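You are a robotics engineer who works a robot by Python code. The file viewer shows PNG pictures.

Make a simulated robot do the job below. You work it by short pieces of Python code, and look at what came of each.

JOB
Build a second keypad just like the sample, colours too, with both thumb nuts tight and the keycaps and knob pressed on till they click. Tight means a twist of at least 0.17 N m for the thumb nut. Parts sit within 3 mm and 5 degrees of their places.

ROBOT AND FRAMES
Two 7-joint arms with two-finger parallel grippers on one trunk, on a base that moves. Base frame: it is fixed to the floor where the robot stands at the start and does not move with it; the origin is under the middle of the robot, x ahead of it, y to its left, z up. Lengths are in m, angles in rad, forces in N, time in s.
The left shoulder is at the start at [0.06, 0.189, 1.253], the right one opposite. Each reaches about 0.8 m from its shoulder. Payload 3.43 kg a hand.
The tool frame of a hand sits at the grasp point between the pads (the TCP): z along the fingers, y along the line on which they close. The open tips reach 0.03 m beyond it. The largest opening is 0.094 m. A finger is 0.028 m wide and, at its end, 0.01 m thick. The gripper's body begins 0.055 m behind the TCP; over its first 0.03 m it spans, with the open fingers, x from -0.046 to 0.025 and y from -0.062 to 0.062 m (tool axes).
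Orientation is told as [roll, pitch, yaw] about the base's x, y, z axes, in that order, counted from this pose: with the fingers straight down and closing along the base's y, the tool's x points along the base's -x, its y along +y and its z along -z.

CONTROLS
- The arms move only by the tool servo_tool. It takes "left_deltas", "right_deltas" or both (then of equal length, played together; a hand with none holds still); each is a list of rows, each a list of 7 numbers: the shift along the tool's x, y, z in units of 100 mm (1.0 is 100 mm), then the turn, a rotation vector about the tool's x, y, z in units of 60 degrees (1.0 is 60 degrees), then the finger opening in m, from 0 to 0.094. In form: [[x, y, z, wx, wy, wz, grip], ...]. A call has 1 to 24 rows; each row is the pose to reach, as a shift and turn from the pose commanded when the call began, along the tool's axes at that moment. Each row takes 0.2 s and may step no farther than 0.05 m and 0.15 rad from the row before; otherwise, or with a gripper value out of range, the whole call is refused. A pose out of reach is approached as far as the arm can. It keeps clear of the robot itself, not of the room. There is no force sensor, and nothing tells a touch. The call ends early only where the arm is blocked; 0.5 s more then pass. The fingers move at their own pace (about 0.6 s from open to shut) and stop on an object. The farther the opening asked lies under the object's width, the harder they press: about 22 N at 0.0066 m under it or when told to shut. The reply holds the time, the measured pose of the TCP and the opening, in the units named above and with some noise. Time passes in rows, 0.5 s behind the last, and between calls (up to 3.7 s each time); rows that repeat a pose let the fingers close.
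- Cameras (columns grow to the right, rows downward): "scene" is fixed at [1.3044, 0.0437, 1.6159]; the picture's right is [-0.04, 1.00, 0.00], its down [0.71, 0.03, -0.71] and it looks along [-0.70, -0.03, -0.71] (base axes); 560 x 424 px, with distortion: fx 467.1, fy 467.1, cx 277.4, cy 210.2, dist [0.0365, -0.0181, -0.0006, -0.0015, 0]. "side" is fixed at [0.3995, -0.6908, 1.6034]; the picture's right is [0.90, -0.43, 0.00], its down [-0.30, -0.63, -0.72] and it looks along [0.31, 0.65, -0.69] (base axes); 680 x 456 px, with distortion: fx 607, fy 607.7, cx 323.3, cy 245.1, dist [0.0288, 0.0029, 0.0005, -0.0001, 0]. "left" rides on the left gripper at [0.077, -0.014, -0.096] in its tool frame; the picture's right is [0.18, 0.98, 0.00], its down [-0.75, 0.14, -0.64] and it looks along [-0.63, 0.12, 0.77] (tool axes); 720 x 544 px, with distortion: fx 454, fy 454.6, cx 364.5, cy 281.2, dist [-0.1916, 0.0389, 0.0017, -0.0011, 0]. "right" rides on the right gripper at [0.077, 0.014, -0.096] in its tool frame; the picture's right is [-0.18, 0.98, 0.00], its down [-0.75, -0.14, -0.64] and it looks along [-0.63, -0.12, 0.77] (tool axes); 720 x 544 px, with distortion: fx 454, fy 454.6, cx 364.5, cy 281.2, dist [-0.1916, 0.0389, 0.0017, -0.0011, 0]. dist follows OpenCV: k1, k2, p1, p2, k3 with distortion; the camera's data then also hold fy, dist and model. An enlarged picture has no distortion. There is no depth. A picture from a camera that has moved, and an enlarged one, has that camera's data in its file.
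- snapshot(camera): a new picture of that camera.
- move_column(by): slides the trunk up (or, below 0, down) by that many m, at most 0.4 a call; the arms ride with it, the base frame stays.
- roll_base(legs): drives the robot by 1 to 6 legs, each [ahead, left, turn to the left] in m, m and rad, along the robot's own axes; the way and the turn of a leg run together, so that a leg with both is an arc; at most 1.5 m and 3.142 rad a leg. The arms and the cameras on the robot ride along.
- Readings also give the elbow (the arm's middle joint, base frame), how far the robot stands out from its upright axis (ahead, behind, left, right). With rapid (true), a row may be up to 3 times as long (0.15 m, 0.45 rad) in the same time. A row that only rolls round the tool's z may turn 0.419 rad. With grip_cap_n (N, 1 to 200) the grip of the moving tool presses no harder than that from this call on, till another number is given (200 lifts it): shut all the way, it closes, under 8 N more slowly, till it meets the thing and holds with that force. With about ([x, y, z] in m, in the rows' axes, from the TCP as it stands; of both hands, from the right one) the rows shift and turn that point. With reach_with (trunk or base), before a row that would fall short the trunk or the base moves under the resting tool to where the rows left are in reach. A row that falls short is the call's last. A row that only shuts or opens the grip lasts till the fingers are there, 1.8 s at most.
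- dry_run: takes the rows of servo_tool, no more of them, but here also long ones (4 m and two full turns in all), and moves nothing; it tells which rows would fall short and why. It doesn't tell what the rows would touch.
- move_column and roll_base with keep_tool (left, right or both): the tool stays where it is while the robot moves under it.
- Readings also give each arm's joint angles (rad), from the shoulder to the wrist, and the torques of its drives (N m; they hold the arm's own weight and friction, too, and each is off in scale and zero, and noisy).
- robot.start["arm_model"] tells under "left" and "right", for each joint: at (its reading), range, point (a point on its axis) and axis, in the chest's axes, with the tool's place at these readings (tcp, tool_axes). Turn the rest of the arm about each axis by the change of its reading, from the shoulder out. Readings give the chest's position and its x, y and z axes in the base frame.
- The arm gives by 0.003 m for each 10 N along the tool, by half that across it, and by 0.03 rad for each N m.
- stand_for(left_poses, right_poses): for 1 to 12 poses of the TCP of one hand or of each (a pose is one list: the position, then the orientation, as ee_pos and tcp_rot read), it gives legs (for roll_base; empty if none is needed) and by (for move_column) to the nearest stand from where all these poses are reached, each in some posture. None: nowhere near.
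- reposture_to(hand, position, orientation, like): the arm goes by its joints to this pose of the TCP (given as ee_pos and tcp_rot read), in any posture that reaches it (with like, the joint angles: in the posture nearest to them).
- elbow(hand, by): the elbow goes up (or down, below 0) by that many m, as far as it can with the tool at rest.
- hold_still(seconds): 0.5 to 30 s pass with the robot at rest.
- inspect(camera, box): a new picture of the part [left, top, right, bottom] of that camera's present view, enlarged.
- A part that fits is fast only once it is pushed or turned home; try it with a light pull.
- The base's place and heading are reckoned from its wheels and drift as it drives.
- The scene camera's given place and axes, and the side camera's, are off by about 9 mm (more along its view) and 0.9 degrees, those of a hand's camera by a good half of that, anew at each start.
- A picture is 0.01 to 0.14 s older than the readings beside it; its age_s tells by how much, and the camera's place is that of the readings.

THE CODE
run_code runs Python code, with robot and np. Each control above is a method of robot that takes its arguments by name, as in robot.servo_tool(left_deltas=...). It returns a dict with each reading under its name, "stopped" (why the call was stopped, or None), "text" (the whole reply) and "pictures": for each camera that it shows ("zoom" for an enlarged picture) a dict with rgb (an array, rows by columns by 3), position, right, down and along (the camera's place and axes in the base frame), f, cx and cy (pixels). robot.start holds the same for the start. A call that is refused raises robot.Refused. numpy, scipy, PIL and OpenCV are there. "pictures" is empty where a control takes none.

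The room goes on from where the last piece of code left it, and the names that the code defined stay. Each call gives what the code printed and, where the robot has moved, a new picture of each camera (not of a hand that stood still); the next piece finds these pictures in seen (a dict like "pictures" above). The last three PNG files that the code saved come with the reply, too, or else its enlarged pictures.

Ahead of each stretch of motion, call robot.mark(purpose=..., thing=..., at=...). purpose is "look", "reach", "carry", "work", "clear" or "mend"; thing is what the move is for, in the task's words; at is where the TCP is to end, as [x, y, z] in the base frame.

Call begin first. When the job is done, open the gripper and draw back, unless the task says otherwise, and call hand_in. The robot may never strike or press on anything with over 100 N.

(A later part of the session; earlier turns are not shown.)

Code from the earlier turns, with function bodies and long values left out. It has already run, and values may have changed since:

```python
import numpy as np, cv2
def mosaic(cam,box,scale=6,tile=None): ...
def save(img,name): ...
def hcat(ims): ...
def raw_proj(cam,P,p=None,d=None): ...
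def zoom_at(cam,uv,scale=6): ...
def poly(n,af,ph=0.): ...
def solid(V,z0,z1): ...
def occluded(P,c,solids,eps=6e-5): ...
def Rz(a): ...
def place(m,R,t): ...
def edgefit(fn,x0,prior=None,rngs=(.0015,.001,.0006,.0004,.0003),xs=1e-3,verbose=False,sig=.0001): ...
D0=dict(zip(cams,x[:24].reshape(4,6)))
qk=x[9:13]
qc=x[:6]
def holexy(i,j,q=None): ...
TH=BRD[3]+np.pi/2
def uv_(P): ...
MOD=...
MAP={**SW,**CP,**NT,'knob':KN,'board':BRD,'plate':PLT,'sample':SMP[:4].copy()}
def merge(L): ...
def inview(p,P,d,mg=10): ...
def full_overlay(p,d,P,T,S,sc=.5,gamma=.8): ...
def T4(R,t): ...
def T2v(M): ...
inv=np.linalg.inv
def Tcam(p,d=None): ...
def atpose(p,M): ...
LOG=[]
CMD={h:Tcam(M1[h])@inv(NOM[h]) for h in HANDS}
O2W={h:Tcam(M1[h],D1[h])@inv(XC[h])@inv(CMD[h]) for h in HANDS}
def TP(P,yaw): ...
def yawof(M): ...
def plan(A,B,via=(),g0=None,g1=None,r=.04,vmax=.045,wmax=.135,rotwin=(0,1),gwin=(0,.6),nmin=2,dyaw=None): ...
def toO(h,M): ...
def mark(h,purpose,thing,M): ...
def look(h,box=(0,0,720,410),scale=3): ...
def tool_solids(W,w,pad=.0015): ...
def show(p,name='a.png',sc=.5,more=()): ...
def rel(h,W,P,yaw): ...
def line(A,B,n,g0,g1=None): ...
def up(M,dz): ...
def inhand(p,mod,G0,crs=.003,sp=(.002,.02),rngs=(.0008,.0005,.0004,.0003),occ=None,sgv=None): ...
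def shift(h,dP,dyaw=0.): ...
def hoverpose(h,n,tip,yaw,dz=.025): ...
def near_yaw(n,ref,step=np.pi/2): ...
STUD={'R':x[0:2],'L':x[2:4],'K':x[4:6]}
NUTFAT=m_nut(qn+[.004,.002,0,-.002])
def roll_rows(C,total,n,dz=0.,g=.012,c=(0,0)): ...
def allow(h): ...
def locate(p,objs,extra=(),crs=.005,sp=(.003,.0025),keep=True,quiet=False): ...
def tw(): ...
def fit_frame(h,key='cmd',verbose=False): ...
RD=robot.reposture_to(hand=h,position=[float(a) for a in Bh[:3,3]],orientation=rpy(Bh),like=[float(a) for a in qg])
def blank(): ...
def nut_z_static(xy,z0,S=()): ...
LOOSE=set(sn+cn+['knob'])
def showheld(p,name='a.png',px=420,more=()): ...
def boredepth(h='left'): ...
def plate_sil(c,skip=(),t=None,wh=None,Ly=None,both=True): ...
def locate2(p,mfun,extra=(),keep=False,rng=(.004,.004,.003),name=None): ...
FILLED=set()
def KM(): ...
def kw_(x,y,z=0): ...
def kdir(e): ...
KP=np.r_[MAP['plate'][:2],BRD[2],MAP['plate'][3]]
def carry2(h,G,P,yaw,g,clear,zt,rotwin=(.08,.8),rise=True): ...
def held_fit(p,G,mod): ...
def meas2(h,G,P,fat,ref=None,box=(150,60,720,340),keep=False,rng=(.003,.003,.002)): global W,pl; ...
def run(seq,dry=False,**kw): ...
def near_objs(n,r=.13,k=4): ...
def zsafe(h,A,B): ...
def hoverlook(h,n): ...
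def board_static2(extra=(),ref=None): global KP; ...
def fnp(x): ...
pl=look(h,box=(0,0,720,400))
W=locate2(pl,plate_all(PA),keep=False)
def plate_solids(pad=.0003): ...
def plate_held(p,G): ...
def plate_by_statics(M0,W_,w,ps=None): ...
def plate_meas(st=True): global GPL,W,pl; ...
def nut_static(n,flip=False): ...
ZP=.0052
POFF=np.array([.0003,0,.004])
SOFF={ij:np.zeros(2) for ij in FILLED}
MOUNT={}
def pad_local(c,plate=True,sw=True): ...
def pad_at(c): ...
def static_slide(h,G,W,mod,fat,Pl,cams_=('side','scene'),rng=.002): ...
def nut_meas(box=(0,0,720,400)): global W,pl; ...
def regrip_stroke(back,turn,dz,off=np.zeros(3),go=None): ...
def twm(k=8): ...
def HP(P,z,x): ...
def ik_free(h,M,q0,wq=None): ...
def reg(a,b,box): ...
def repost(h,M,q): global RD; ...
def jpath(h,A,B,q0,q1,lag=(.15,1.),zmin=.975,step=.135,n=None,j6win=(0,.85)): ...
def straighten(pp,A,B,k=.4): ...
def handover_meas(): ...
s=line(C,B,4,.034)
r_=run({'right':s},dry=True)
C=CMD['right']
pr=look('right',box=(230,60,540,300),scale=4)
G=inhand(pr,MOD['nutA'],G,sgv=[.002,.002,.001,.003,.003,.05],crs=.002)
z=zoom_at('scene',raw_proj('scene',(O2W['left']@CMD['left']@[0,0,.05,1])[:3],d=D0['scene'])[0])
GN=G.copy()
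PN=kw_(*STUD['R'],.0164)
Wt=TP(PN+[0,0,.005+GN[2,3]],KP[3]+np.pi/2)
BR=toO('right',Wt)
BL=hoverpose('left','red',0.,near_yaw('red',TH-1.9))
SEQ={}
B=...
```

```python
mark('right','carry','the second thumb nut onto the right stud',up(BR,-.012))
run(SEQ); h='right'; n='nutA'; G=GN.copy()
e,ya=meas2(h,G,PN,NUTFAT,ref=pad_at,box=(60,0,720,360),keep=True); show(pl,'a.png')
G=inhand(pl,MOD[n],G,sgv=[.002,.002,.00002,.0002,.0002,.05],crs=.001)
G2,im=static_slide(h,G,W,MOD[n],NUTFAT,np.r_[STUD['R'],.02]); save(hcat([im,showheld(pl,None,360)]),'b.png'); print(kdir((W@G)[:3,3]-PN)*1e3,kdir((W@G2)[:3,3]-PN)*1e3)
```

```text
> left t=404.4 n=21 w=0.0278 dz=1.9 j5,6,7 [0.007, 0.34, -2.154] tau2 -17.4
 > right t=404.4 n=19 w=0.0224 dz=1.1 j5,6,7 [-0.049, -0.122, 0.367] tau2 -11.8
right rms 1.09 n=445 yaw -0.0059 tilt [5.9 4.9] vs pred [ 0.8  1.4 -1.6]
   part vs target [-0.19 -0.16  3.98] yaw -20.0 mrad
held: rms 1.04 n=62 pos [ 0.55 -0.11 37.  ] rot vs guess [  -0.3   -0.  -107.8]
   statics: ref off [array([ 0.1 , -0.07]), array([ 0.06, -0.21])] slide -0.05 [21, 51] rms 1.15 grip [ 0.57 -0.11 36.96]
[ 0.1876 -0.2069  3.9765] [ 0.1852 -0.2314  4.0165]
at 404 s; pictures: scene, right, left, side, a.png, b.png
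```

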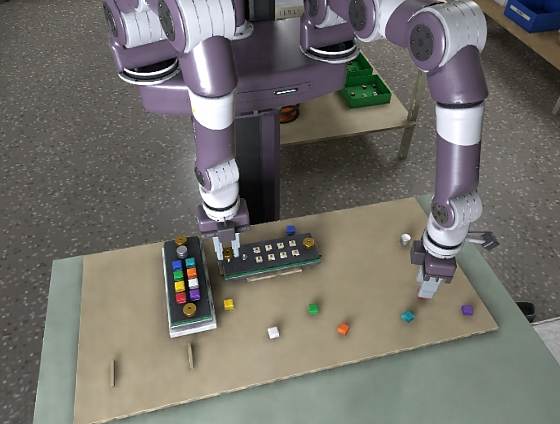

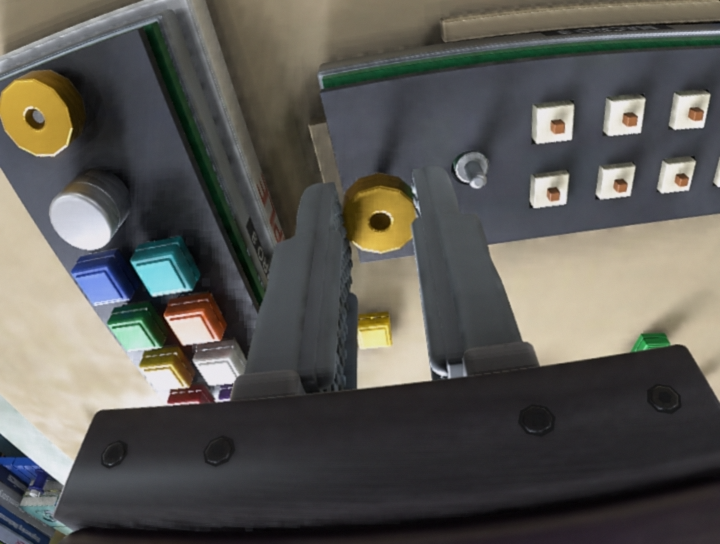

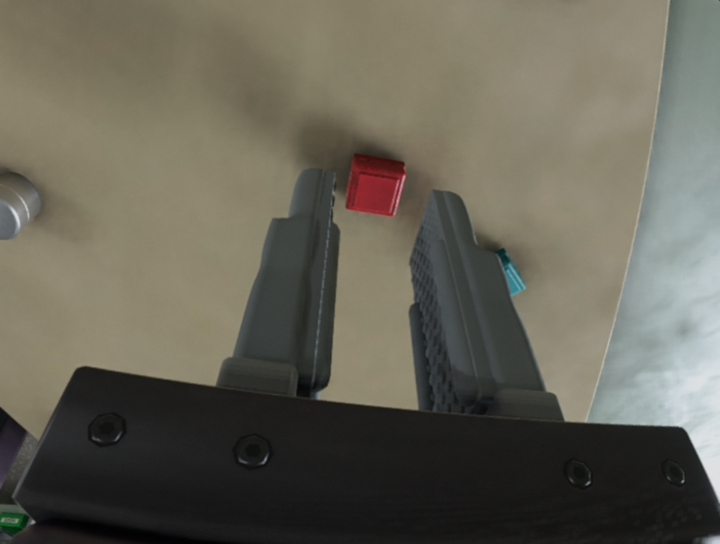

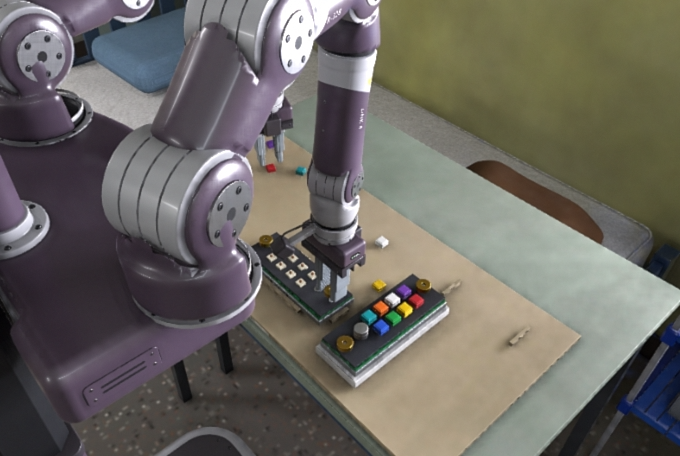

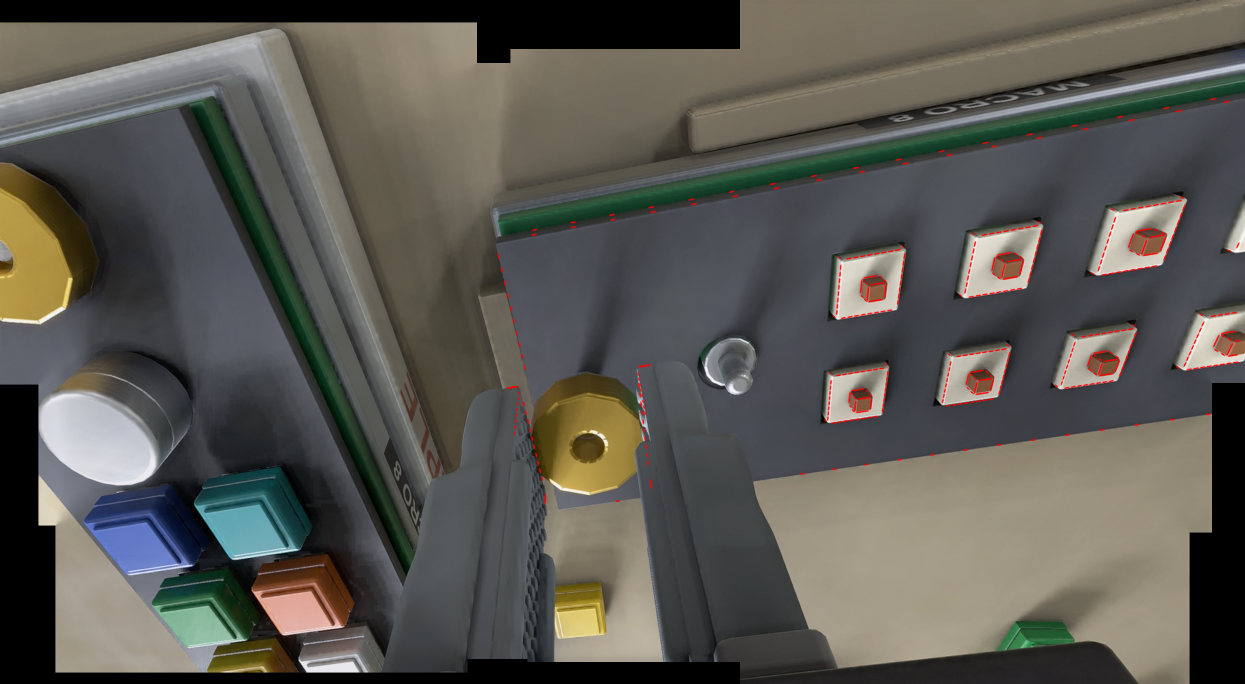

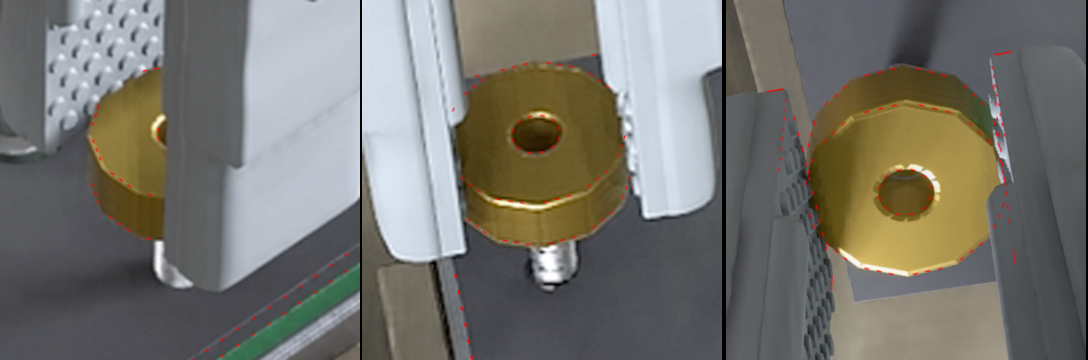

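```python
G=G2.copy(); e=(W@G)[:3,3]-PN
B=shift(h,[-e[0]*.7,-e[1]*.7,-.003-e[2]]); run({h:line(CMD[h],B,3,.012)}); e,ya=meas2(h,G,PN,NUTFAT,ref=pad_at,box=(60,0,720,360))
if e[2]<-.0018:
    mark(h,'work','screw the right thumb nut on',up(CMD[h],-.008))
    B=shift(h,[-e[0]*.6,-e[1]*.6,-.0068-.0012-e[2]]); run({h:line(CMD[h],B,3,.012)}); e,ya=meas2(h,G,PN,NUTFAT,ref=pad_at,box=(60,0,720,360))
G3=inhand(pl,MOD[n],G,sgv=[.002,.002,.00002,.0002,.0002,.05],crs=.001)
print('foot above plate %.2f'%((e[2]+.0164-ZP)*1e3),allow(h),tw()); save(showheld(pl,None,360),'b.png')
```

```text
> right t=405.2 n=3 w=0.0224 dz=1.1 j5,6,7 [-0.045, -0.127, 0.365] tau2 -11.6
right rms 1.07 n=419 yaw -0.0062 tilt [6.1 4.9] vs pred [ 2.1  0.4 -2.4]
   part vs target [-0.24  0.05 -3.27] yaw 87.5 mrad
 > right t=406.0 n=3 w=0.0224 dz=-0.1 j5,6,7 [-0.044, -0.134, 0.363] tau2 -10.7
right rms 1.05 n=411 yaw -0.0057 tilt [7.3 4.7] vs pred [ 2.   1.2 -1.7]
   part vs target [-0.12 -0.14 -6.96] yaw 87.9 mrad
held: rms 0.96 n=61 pos [ 0.55 -0.04 36.95] rot vs guess [ -0.1  -0.  -30.5]
foot above plate 4.24 [2.618, -6.109] -0.11
at 406 s; pictures: scene, right, side, b.png
```

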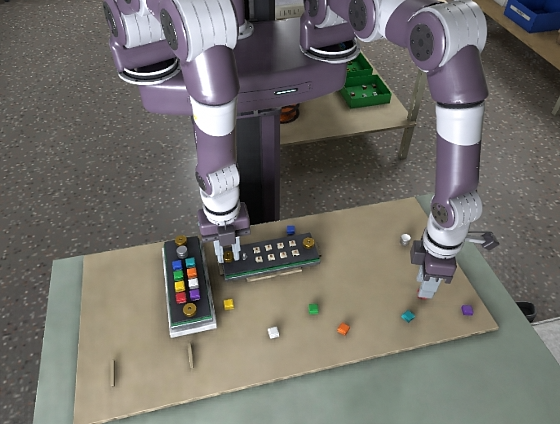

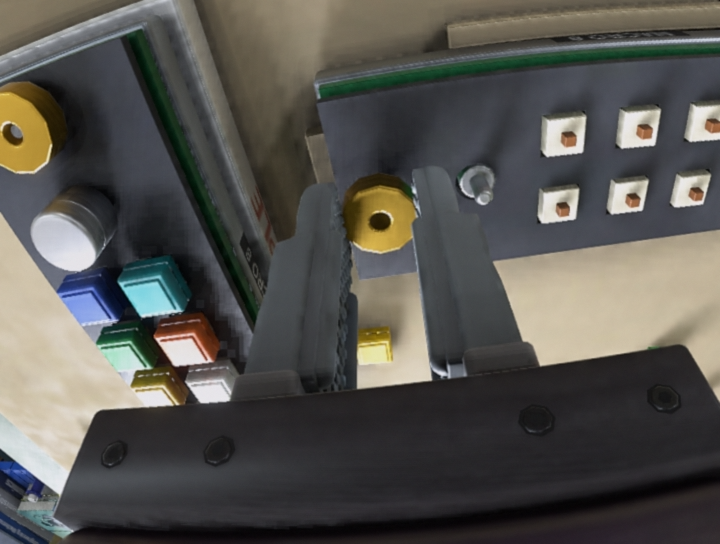

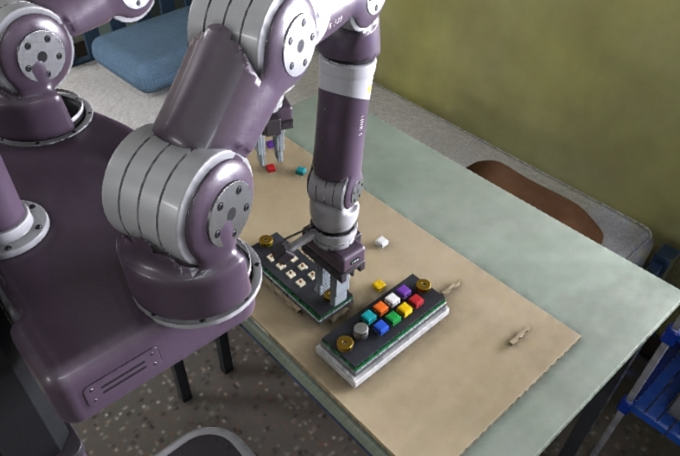

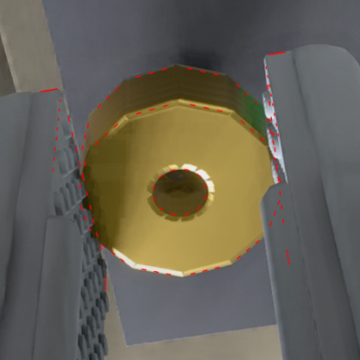

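```python
cN=(G3[0,3],G3[1,3]); G=G3.copy(); TOT=0; GO=.030
C=CMD[h]; run({h:roll_rows(C,2.55,7,.00047,c=cN)}); TOT+=2.55; print(tw(),allow(h))
C=CMD[h]; off=C[:3,:3]@np.r_[cN,0]+[0,0,.0002]; cN=(0.,0.)
regrip_stroke(5.76,5.76,.00105,off); TOT+=5.76; print(tw(),allow(h))
G[:3,3]=[0,0,.0365]; G2,e=nut_meas()
ims=nut_z_static(STUD['R']-POFF[:2],.003,tool_solids(W,.024)); save(hcat(ims+[boredepth(h)]),'a.png')
```

```text
> right t=408.0 n=7 w=0.0224 dz=-0.1 j5,6,7 [-0.028, -0.145, 2.902] tau2 -10.7
-0.07 [0.0, -6.283]
 > right t=412.0 n=16 w=0.0305 dz=0.4 j5,6,7 [-0.01, -0.12, -2.876] tau2 -12.1
 > right t=415.9 n=16 w=0.0225 dz=0.7 j5,6,7 [-0.021, -0.138, 2.897] tau2 -11.1
-0.07 [0.0, -6.283]
right rms 1.09 n=375 yaw -2.5542 tilt [2.6 3.6] vs pred [-0.7 -0.8 -0.6]
held: rms 1.11 n=56 pos [ 0.03 -0.36 36.5 ] rot vs guess [ 0.1  0.  42.7]
   nut vs stud/plate [-0.53 -0.12  2.74] TCP [-0.09  0.16 39.24]
nut foot above plate: {'side': 1.17, 'scene': 4.42}
at 416 s; pictures: scene, right, side, a.png
```

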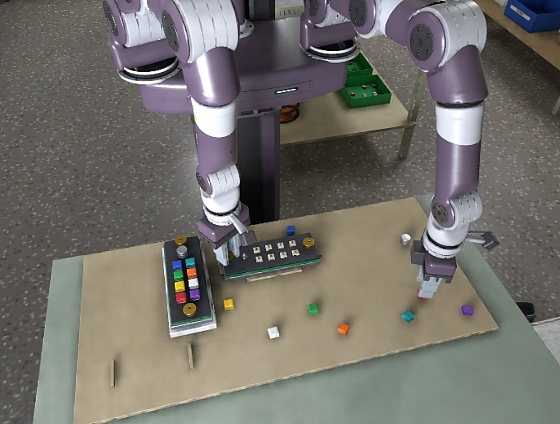

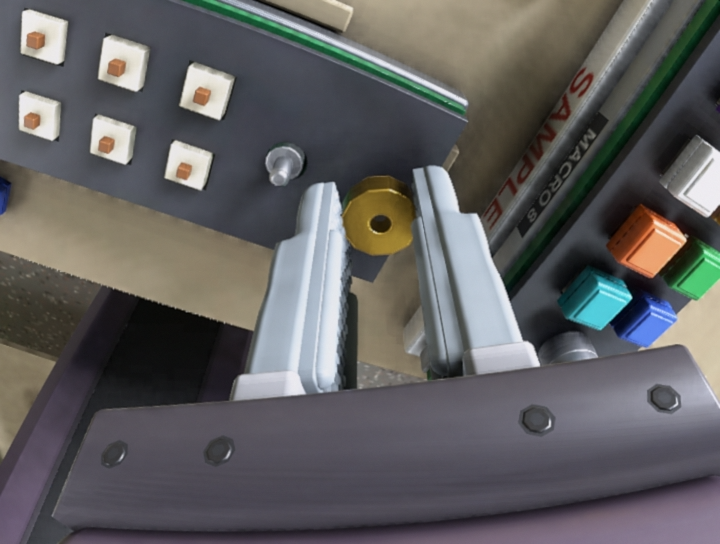

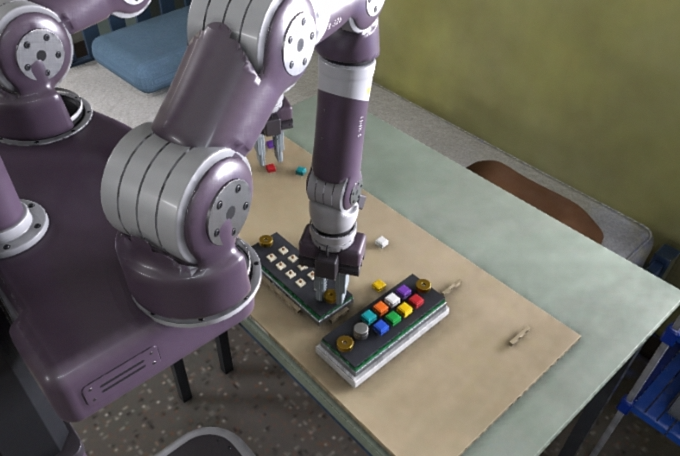

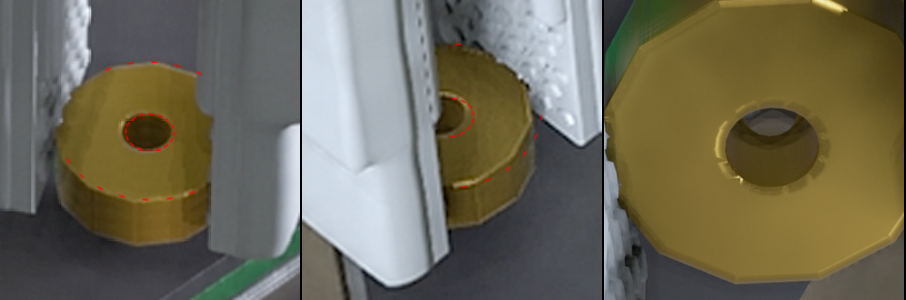

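```python
def upd_plate(): MAP['plate']=np.r_[kw_(POFF[0],POFF[1],ZP),KP[3]+POFF[2]]
upd_plate()
for k in range(2):
    regrip_stroke(5.76,5.76,.00105); TOT+=5.76; print(TOT,tw(),allow(h))
G2,e=nut_meas()
ims=nut_z_static(STUD['R']-POFF[:2],.0008,tool_solids(W,.024)); save(hcat(ims+[boredepth(h)]),'a.png')
```

```text
> right t=419.9 n=16 w=0.0303 dz=1.1 j5,6,7 [-0.002, -0.12, -2.883] tau2 -11.4
 > right t=423.7 n=16 w=0.0223 dz=1.3 j5,6,7 [0.0, -0.14, 2.878] tau2 -12.1
14.069999999999999 0.02 [0.0, -6.283]
 > right t=427.8 n=16 w=0.0306 dz=1.7 j5,6,7 [-0.007, -0.106, -2.878] tau2 -12.0
 > right t=431.6 n=16 w=0.0223 dz=0.4 j5,6,7 [-0.033, -0.134, 2.908] tau2 -11.1
19.83 -0.01 [0.0, -6.283]
right rms 1.06 n=375 yaw -2.5559 tilt [4.5 1.6] vs pred [-1.4 -1.  -2. ]
held: rms 1.15 n=55 pos [-0.57 -0.37 36.5 ] rot vs guess [ 0.1  0.  54.3]
   nut vs stud/plate [-0.26 -0.74  0.05] TCP [-0.1  -0.05 36.55]
nut foot above plate: {'side': 0.59, 'scene': 2.69}
at 432 s; pictures: scene, side, a.png
```

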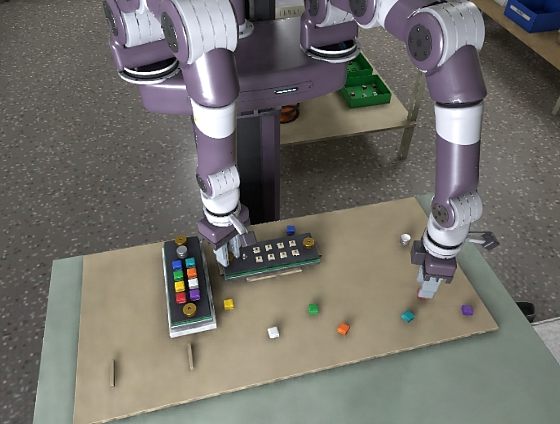

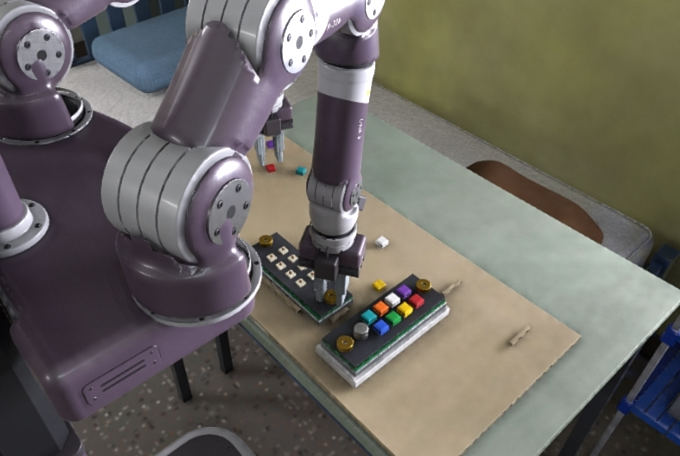

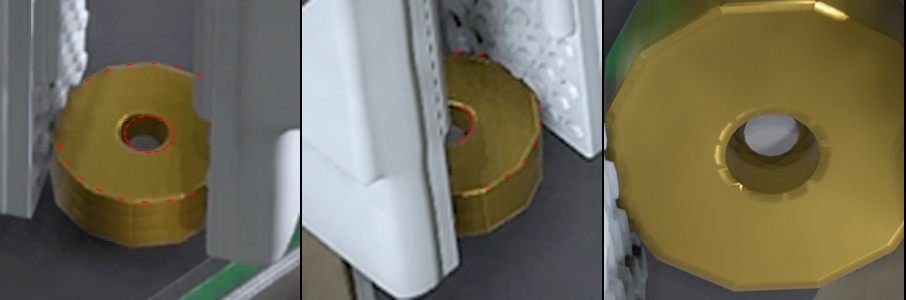

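```python
C=CMD[h]; run({h:[(C,GO)]+roll_rows(C,-5.86,15,0.,g=GO)}); t0=tw(); print('free torque',t0,[L_['rd']['right_joint torques'][6] for L_ in LOG[-14:]])
C=CMD[h]; run({h:[(C,.012)]+roll_rows(C,4.4,12,.0006)}); TOT+=4.4; print(TOT,tw())
for k in range(6):
    if tw()>.2 or RD[h+'_joint angles'][6]>2.72: break
    st=.3 if tw()<.06 else .15
    C=CMD[h]; run({h:roll_rows(C,st,1,.00003)}); TOT+=st; print(round(TOT,2),tw())
save(boredepth(h),'a.png')
```

```text
> right t=435.6 n=16 w=0.0304 dz=-0.1 j5,6,7 [0.01, -0.093, -2.988] tau2 -11.8
free torque -0.02 [-0.07, -0.06, -0.03, -0.08, -0.06, -0.11, -0.07, -0.04, -0.07, -0.13, 0.02, -0.04, -0.01, -0.02]
 > right t=439.1 n=13 w=0.0240 dz=0.4 j5,6,7 [0.271, 0.01, 1.147] tau2 -9.2
24.229999999999997 -0.06
 > right t=439.7 n=1 w=0.0240 dz=0.5 j5,6,7 [0.424, 0.009, 1.292] tau2 -10.2
24.53 -0.06
 > right t=440.3 n=1 w=0.0240 dz=0.4 j5,6,7 [0.579, 0.007, 1.433] tau2 -10.5
24.83 -0.04
 > right t=440.9 n=1 w=0.0240 dz=0.5 j5,6,7 [0.735, 0.005, 1.578] tau2 -11.2
25.13 -0.06
 > right t=441.5 n=1 w=0.0240 dz=0.5 j5,6,7 [0.89, 0.005, 1.721] tau2 -11.0
25.43 -0.06
 > right t=442.0 n=1 w=0.0240 dz=0.6 j5,6,7 [1.047, 0.003, 1.868] tau2 -11.2
25.73 -0.05
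 > right t=442.6 n=1 w=0.0240 dz=0.5 j5,6,7 [1.201, 0.003, 2.012] tau2 -11.1
26.03 0.06
at 443 s; pictures: scene, right, side, a.png
```

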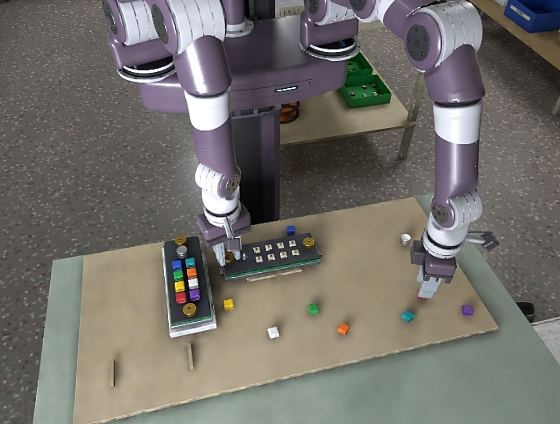

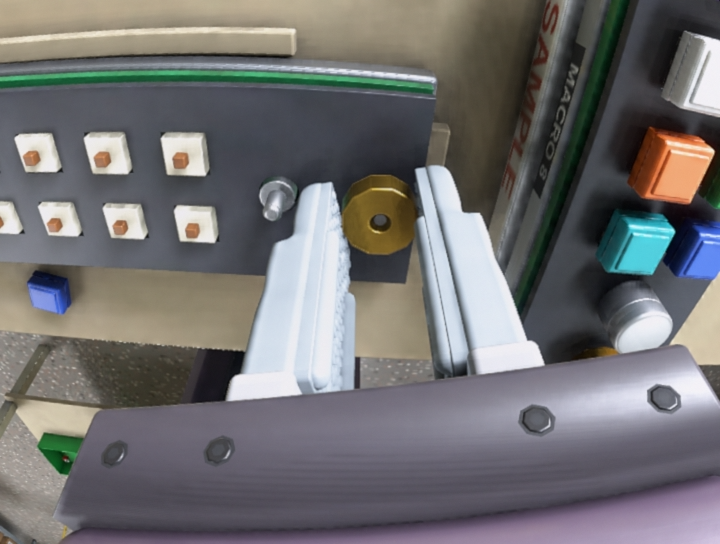

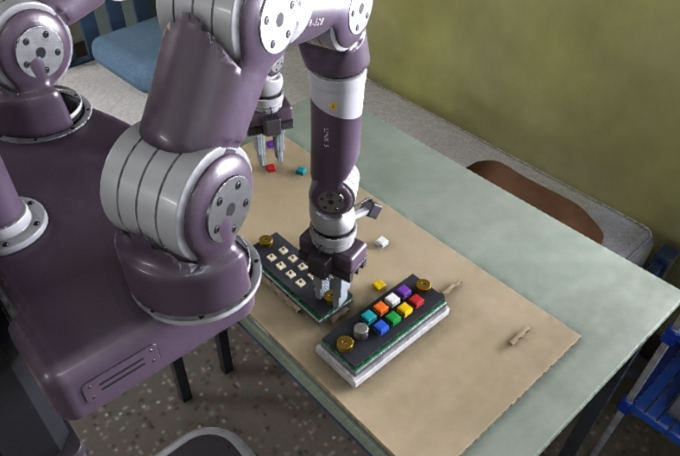

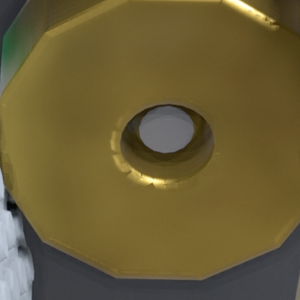

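```python
for k in range(6):
    C=CMD[h]; run({h:roll_rows(C,.13,1,.00002)}); TOT+=.13; print(round(TOT,2),tw(),RD[h+'_joint torques'][4])
    if tw()>.2: break
save(boredepth(h),'a.png')
```

```text
> right t=443.2 n=1 w=0.0238 dz=0.4 j5,6,7 [1.269, 0.005, 2.075] tau2 -11.0
26.16 0.01 0.08
 > right t=443.7 n=1 w=0.0231 dz=0.3 j5,6,7 [1.34, 0.002, 2.142] tau2 -11.5
26.29 -0.11 0.03
 > right t=444.2 n=1 w=0.0224 dz=0.2 j5,6,7 [1.403, 0.002, 2.199] tau2 -10.8
26.42 0.07 0.23
 > right t=444.7 n=1 w=0.0224 dz=0.1 j5,6,7 [1.47, 0.002, 2.26] tau2 -10.9
26.55 0.17 0.3
 > right t=445.2 n=1 w=0.0224 dz=0.1 j5,6,7 [1.536, 0.0, 2.321] tau2 -11.7
26.68 0.23 0.41
at 445 s; pictures: scene, right, side, a.png
```

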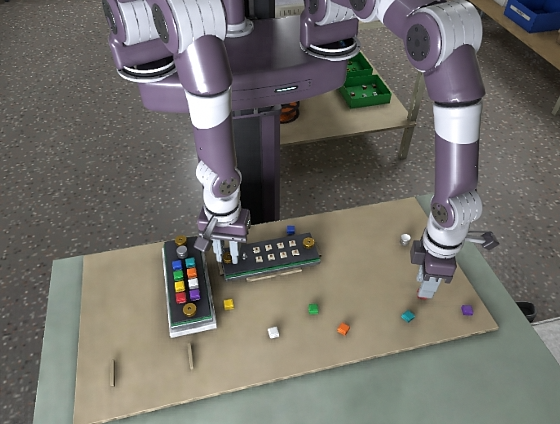

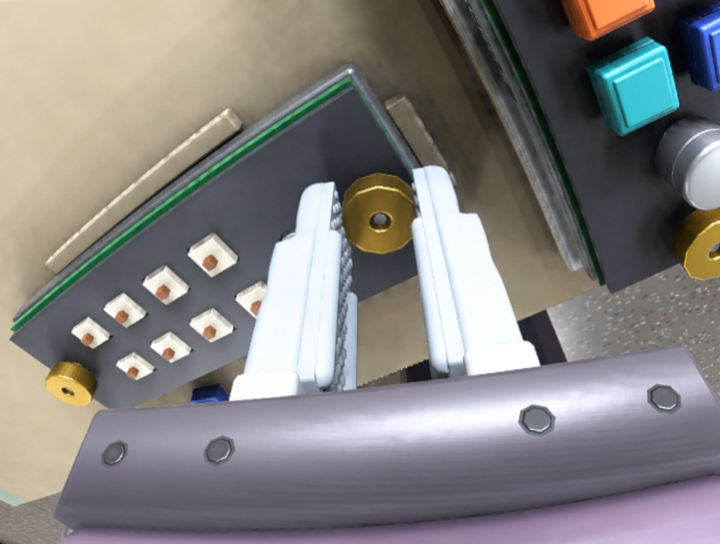

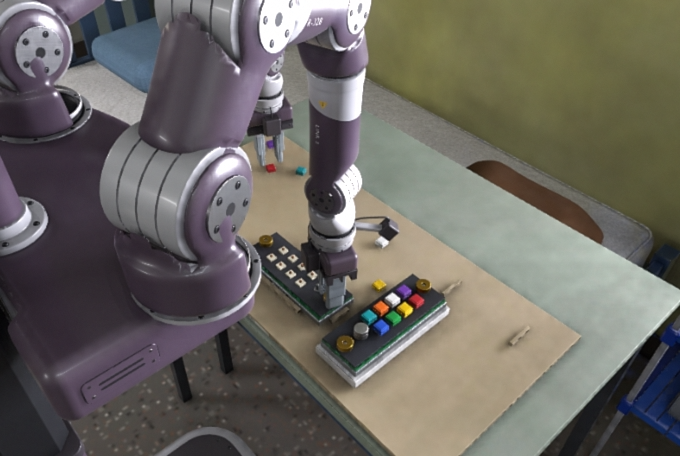

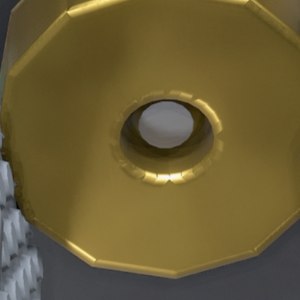

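```python
MOUNT['nutB']=((np.zeros((0,3)),np.zeros((0,3)),NUTFAT[2]),0.,np.r_[STUD['R'],ZP],None)
Wn_=O2W[h]@CMD[h]; ims=board_static2(tool_solids(Wn_,.03),ref=pad_at); upd_plate()
pl=look(h,box=(0,60,480,420),scale=4); W=locate2(pl,pad_at)
KV=[(atpose(pl,pl['meas']),tool_solids(W,.024),'hand')]
def add_statics(W_,w):
    for c,bx in (('side',[250,225,360,320]),('scene',[215,218,328,282])):
        p=mosaic(c,bx); KV.append((atpose(p,Tcam(p,D0[c])),tool_solids(W_,w),c))
add_statics(W,.024)
IJ=sorted(FILLED); SYAW={ij:0. for ij in IJ}
def fit_stems():
    global SOFF,SYAW
    m0=MOD['s1']; k=m0[0][:,2]-.0043>ZP+.0008; M=KM(); sets=[]
    for q,S,nm in KV:
        kp=pad_at(q['position']); parts=[]
        for ij in IJ:
            t=holexy(*ij)+[0,0,-.0043]; P_=(m0[0][k]+t)@M[:3,:3].T+M[:3,3]; v=inview(q,P_,None)&~occluded(P_,q['position'],list(kp[2])+S); parts.append((m0[0][k][v],m0[1][k][v]))
        cl=(inv(M)@np.r_[q['position'],1])[:3]; pm=place(place(plate_sil(cl-np.r_[POFF[:2],ZP],FILLED),Rz(POFF[2]),np.r_[POFF[:2],ZP]),M[:3,:3],M[:3,3]); v=inview(q,pm[0],None)&~occluded(pm[0],q['position'],list(kp[2])+S)
        sets.append((q,parts,(pm[0][v],pm[1][v])))
    def fn(x):
        out=[]
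        for a,(q,parts,pm) in enumerate(sets):
            L=[pm+([],)]+[place(place((P_,T_,[]),Rz(x[3*i+2]),holexy(*IJ[i])+np.r_[x[3*i:3*i+2],-.0043]),M[:3,:3],M[:3,3]) for i,(P_,T_) in enumerate(parts) if len(P_)]
            m=merge(L); out.append((q,x[24+6*a:30+6*a],m[0],m[1],[]))
        return out
    sg=np.r_[np.tile([.0003,.0003,.015],8),np.concatenate([[.001]*3+([.002]*3 if nm=='hand' else [.0002]*3) for _,_,nm in KV])]
    x=edgefit(fn,np.zeros(len(sg)),lambda x:x/sg,rngs=(.0007,.0005,.0004,.0003))
    for i,ij in enumerate(IJ): SOFF[ij]=x[3*i:3*i+2].copy(); SYAW[ij]=x[3*i+2]; print(ij,np.round(x[3*i:3*i+3]*1e3,2))
    print('rms %.2f'%edgefit.last['rms'],edgefit.last['n']); return [full_overlay(*f,sc=.6 if i==0 else 1,gamma=.7) for i,f in enumerate(fn(x))]
ims=fit_stems(); save(ims[0],'a.png'); save(hcat(ims[1:]),'b.png')
```

```text
board moved (u,v,yaw) [-0.24 -0.03] -1.4 rms 1.09 KP [ 0.6438 -0.1958  0.8315] -1.579345093029928
right rms 1.05 n=424 yaw 2.7420 tilt [-0.7  1.7] vs pred [-2.9  1.6 -1. ]
(0, 0) [-0.03  0.25  5.25]
(0, 1) [ 0.06 -0.31  5.69]
(1, 0) [-0.04  0.24  2.74]
(1, 1) [ 0.19 -0.33  4.31]
(2, 0) [-0.02  0.15  2.7 ]
(2, 1) [0.04 0.15 3.3 ]
(3, 0) [ 0.02  0.27 -8.  ]
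(3, 1) [-0.26  0.15  2.24]
rms 1.02 [463, 434, 565]
at 445 s; pictures: a.png, b.png
```

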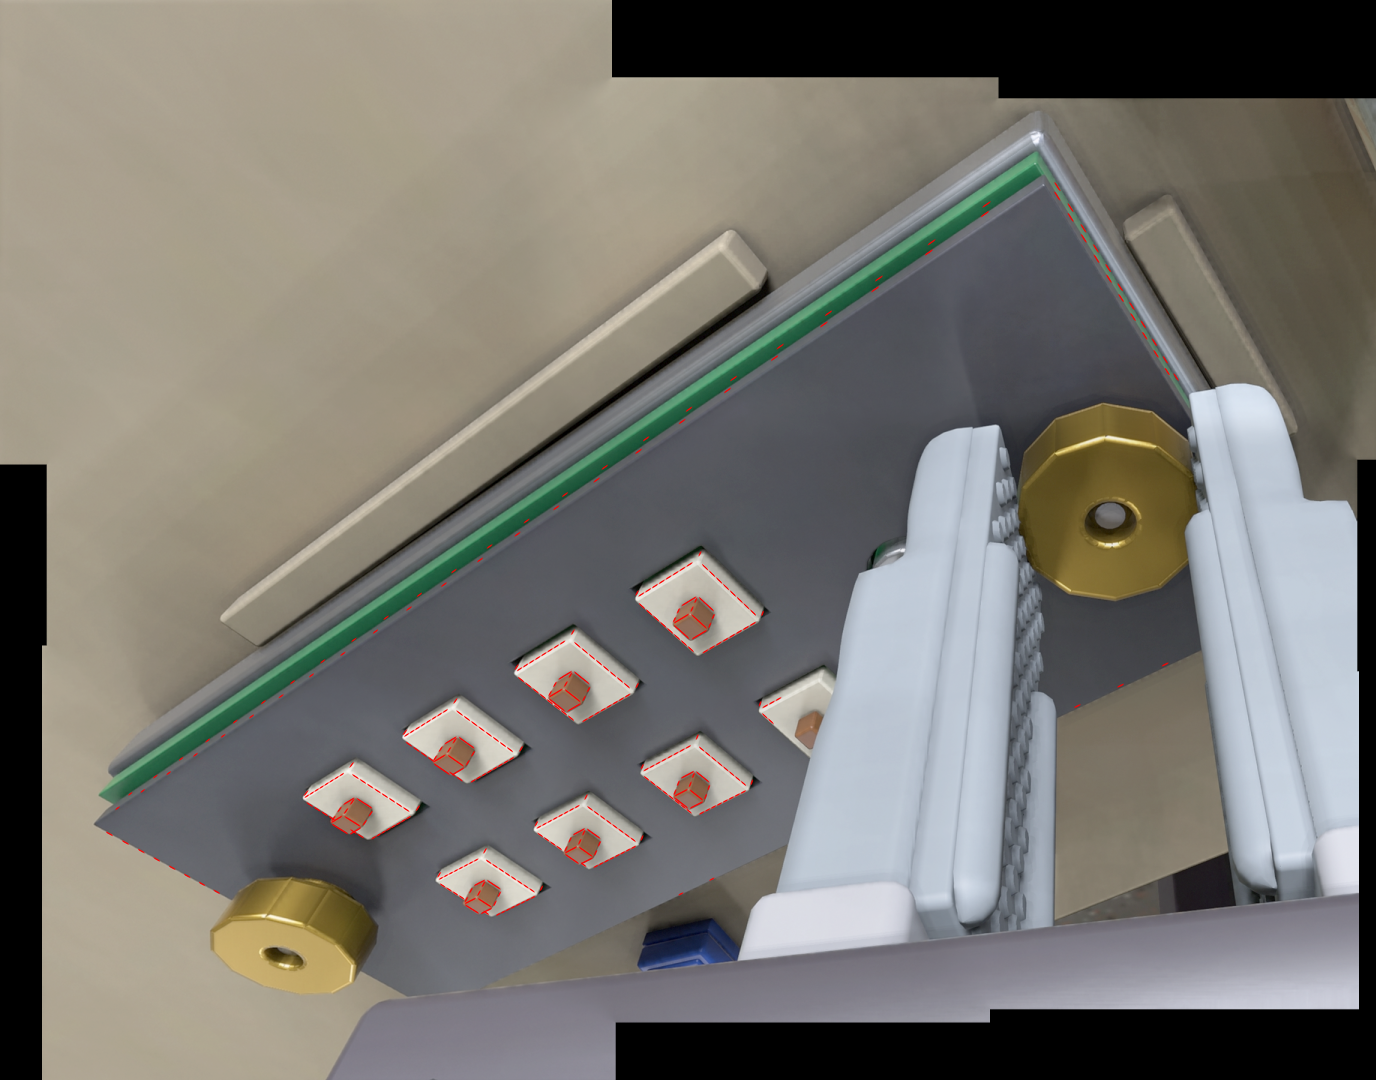

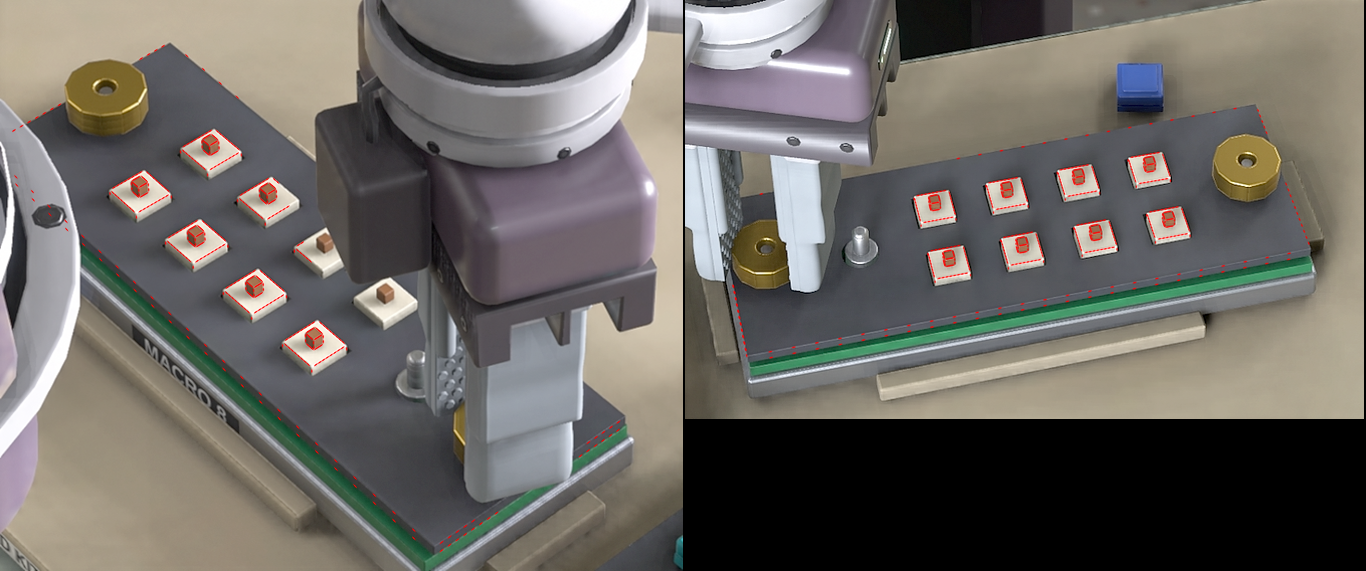

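```python
def fit_plate():
    global POFF
    M=KM(); sets=[]
    for q,S,nm in KV:
        kp=pad_at(q['position']); cl=(inv(M)@np.r_[q['position'],1])[:3]; sw_=pad_local(cl,plate=False); sw_=place(sw_,M[:3,:3],M[:3,3]); SS=list(kp[2])+S
        v=inview(q,sw_[0],None)&~occluded(sw_[0],q['position'],SS); pm=plate_sil(cl-np.r_[POFF[:2],ZP],FILLED); pw_=place(place(pm,Rz(POFF[2]),np.r_[POFF[:2],ZP]),M[:3,:3],M[:3,3]); v2=inview(q,pw_[0],None)&~occluded(pw_[0],q['position'],SS)
        sets.append((q,(sw_[0][v],sw_[1][v],[]),(pm[0][v2],pm[1][v2],[])))
    def fn(x): return [(q,x[3+6*a:9+6*a],*merge([s_,place(place(pm,Rz(x[2]),np.r_[x[:2],ZP]),M[:3,:3],M[:3,3])])[:2],[]) for a,(q,s_,pm) in enumerate(sets)]
    sg=np.r_[.001,.001,.01,np.concatenate([[.001]*3+([.002]*3 if nm=='hand' else [.0002]*3) for _,_,nm in KV])]
    x=edgefit(fn,np.r_[0,0,-.003,np.zeros(len(sg)-3)],lambda x:x/sg,rngs=(.0008,.0006,.0004,.0003)); POFF=x[:3].copy(); print('plate',np.round(POFF*1e3,2),'rms %.2f'%edgefit.last['rms'])
fit_plate(); ims=fit_stems(); fit_plate(); upd_plate(); save(ims[0],'a.png')
h='right'; n='yellow'; A=CMD[h]; B=hoverpose(h,n,0.,near_yaw(n,TH)); dy=(yawof(B)-yawof(A))%(2*np.pi); print('unwind',dy)
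mark(h,'reach','the yellow keycap',up(B,-.025))
s=[(A,GO)]+roll_rows(A,-(dy-.75),8,-.012,g=GO); A2=s[-1][0]; zt=A[2,3]+.034
s+=plan(A2,B,via=[np.r_[A[:2,3],zt],np.r_[B[:2,3],zt]],g0=GO,g1=.026,r=.02,vmax=.035,rotwin=(0,.7),gwin=(.4,.8))
try: run({h:s})
except robot.Refused as ex: print('refused',ex)
print(len(s))
```

```text
plate [ 0.3  -0.    5.63] rms 1.03
(0, 0) [-0.03  0.27  3.06]
(0, 1) [ 0.06 -0.26  6.49]
(1, 0) [-0.03  0.25  2.07]
(1, 1) [ 0.19 -0.3   5.91]
(2, 0) [-0.    0.16  4.  ]
(2, 1) [0.05 0.16 4.96]
(3, 0) [ 0.05  0.26 -4.34]
(3, 1) [-0.21  0.11  5.87]
rms 1.03 [424, 433, 530]
plate [ 0.31 -0.01  6.02] rms 1.03
unwind 3.500695096811338
 > right t=449.2 n=18 w=0.0267 dz=0.3 j5,6,7 [0.0, 0.262, 0.243] tau2 -13.6
18
at 449 s; pictures: scene, right, side, a.png
```

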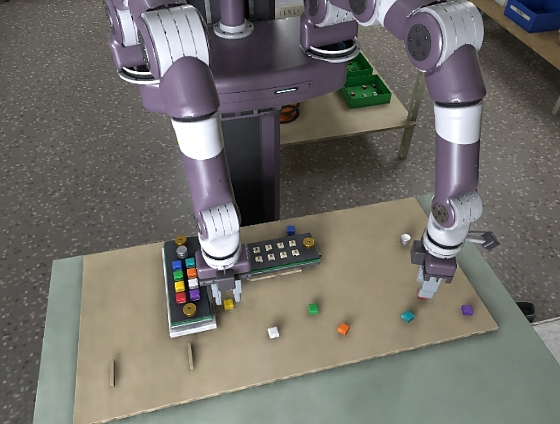

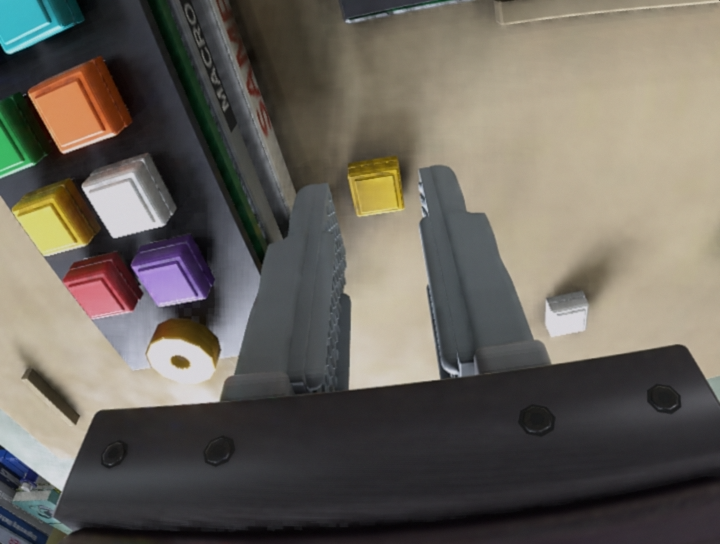

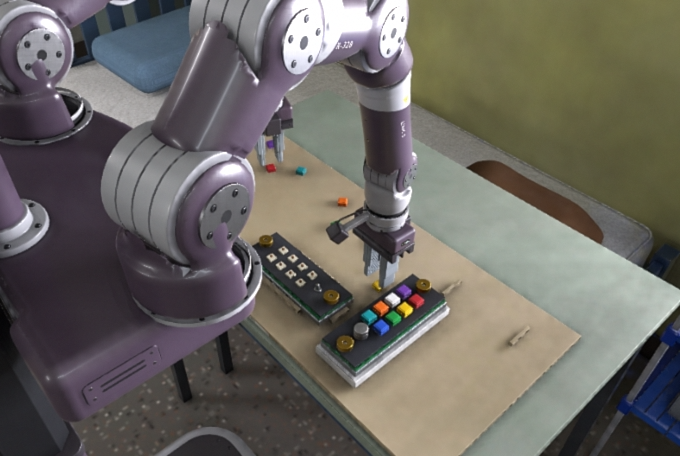

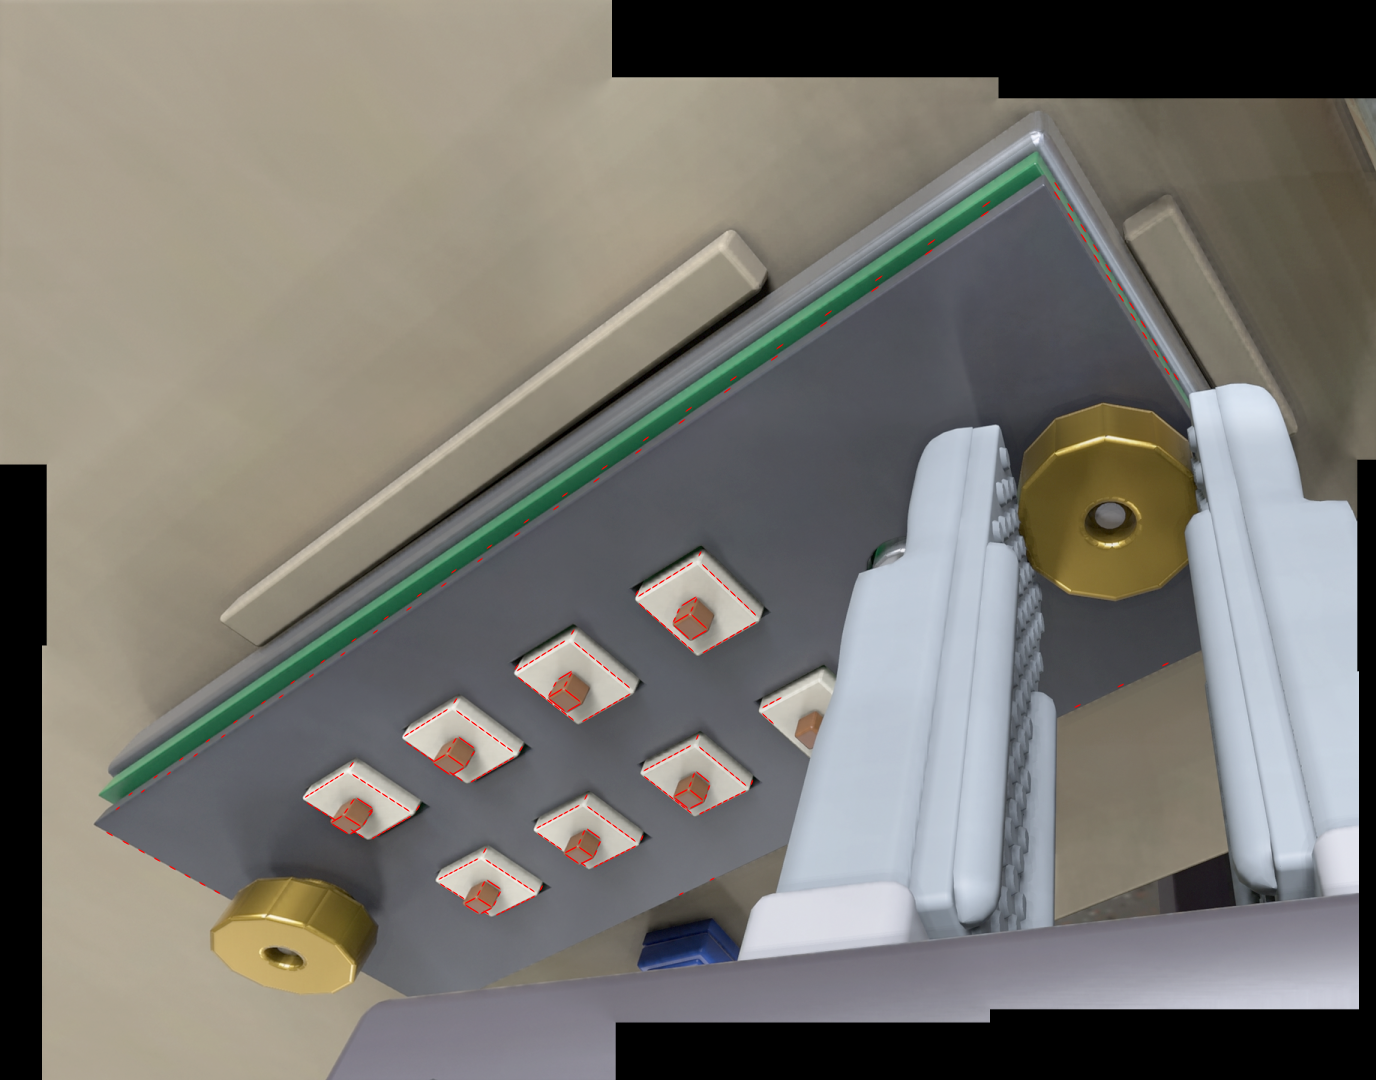

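```python
CAPFAT=place((np.zeros((0,3)),np.zeros((0,3)),[solid(poly(4,.0192),-.0005,.0103)]),np.eye(3),np.zeros(3))
ZST=.0117; ZCAP=ZP+.0032   # stem top, and a seated cap's foot, over the board
CAPAT={'teal':(0,0),'orange':(1,0),'white':(2,0),'purple':(3,0),'blue':(0,1),'green':(1,1),'yellow':(2,1),'red':(3,1)}
def stemP(ij,z=ZST): return kw_(*(holexy(*ij)[:2]+SOFF[ij]),z)
def pick_cap(h,n,tip):
    p,Wh=hoverlook(h,n); B=rel(h,Wh,MAP[n][:3]+[0,0,.03+tip],near_yaw(n,yawof(Wh)))
    mark(h,'reach','the %s keycap'%n,B); run({h:line(CMD[h],B,3,.025)+[(B,.025),(B,.008)]}); O2W[h]=fit_frame(h)[0]
    if not .016<RD[h+'_width']<.0188: raise RuntimeError('grip width %.4f'%RD[h+'_width'])
    pg=look(h,box=(0,0,720,400)); Wg=locate(pg,[n]+near_objs(n,.2,5),crs=.003,keep=False)
    G0=inv(Wg)@T4(Rz(MAP[n][3]),MAP[n][:3]); a=np.arctan2(G0[1,0],G0[0,0]); G0[:3,:3]=Rz(np.round(a/(np.pi/2))*np.pi/2)@np.diag([1,-1,-1.])
    G=inhand(pg,MOD[n],G0,sgv=[.002,.002,.00002,.0002,.0002,.03],crs=.002); Gs=inhand(pg,MOD[n],G,sgv=[.003,.003,.003,.0002,.0002,.03],crs=0)
    LOOSE.discard(n); return G,pg
def to_stem(h,n,G,yaw,clear=.0035):
    P=stemP(CAPAT[n]); seq,B=carry2(h,G,P,yaw,.008,clear,.902+max(0,G[2,3]-.03),rotwin=(.08,.7))
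    mark(h,'carry','the %s keycap onto its switch stem'%n,up(B,-.006)); run({h:seq})
    e,ya=meas2(h,G,P,CAPFAT,ref=pad_at,box=(60,0,720,360),keep=True,rng=(.004,.004,.003))
    G=held_fit(pl,G,MOD[n]); G2,im=static_slide(h,G,W,MOD[n],CAPFAT,np.r_[holexy(*CAPAT[n])[:2],.016]); print(np.round(kdir((W@G)[:3,3]-P)*1e3,2),np.round(kdir((W@G2)[:3,3]-P)*1e3,2))
    return G,G2,hcat([im,showheld(pl,None,360)])
G,pg=pick_cap(h,n,.0002); G,G2,im=to_stem(h,n,G,KP[3]+np.pi/2); save(im,'b.png'); show(pl,'a.png')
```

```text
right fit rms 1.09 n=772 tool [ 0.7935 -0.0812  0.8682] yaw-TH -0.0516 tilt [-2.9  0.8] vs pred [ 1.16  0.88 -2.03] [-0.2 -0.2 -0.7]
held: rms 0.91 n=105 pos [-1.38 -0.77 55.06] rot vs guess [-0.   0.   8.9]
 > right t=450.6 n=5 w=0.0174 dz=-0.2 j5,6,7 [0.016, 0.25, 0.227] tau2 -13.8
right fit rms 1.07 n=377 tool [ 0.7942 -0.0816  0.8435] yaw-TH -0.0560 tilt [0.6 6.5] vs pred [0.98 0.64 0.12] [-0.2  0.7  2.2]
held: rms 1.03 n=83 pos [ 0.33 -0.36 30.41] rot vs guess [ 0.  -0.  21.4]
held: rms 0.96 n=88 pos [ 1.02 -0.28 29.26] rot vs guess [ -0.   -0.  -10.9]
 > right t=452.7 n=8 w=0.0174 dz=-0.8 j5,6,7 [-0.002, 0.202, 0.634] tau2 -12.2
right rms 1.02 n=435 yaw -0.0071 tilt [3.3 2.8] vs pred [ 3.  -0.5 -1.4]
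   part vs target [1.58 1.08 3.18] yaw -19.9 mrad
held: rms 0.96 n=93 pos [ 0.38 -0.11 30.41] rot vs guess [ -0.   -0.  -22.8]
   statics: ref off [array([-0.07, -0.2 ]), array([-0.05, -0.27])] slide -1.94 [26, 45] rms 1.25 grip [ 1.43  0.01 28.79]
[1.32 1.03 3.18] [ 1.21 -0.03  4.8 ]
at 453 s; pictures: scene, right, side, b.png, a.png
```

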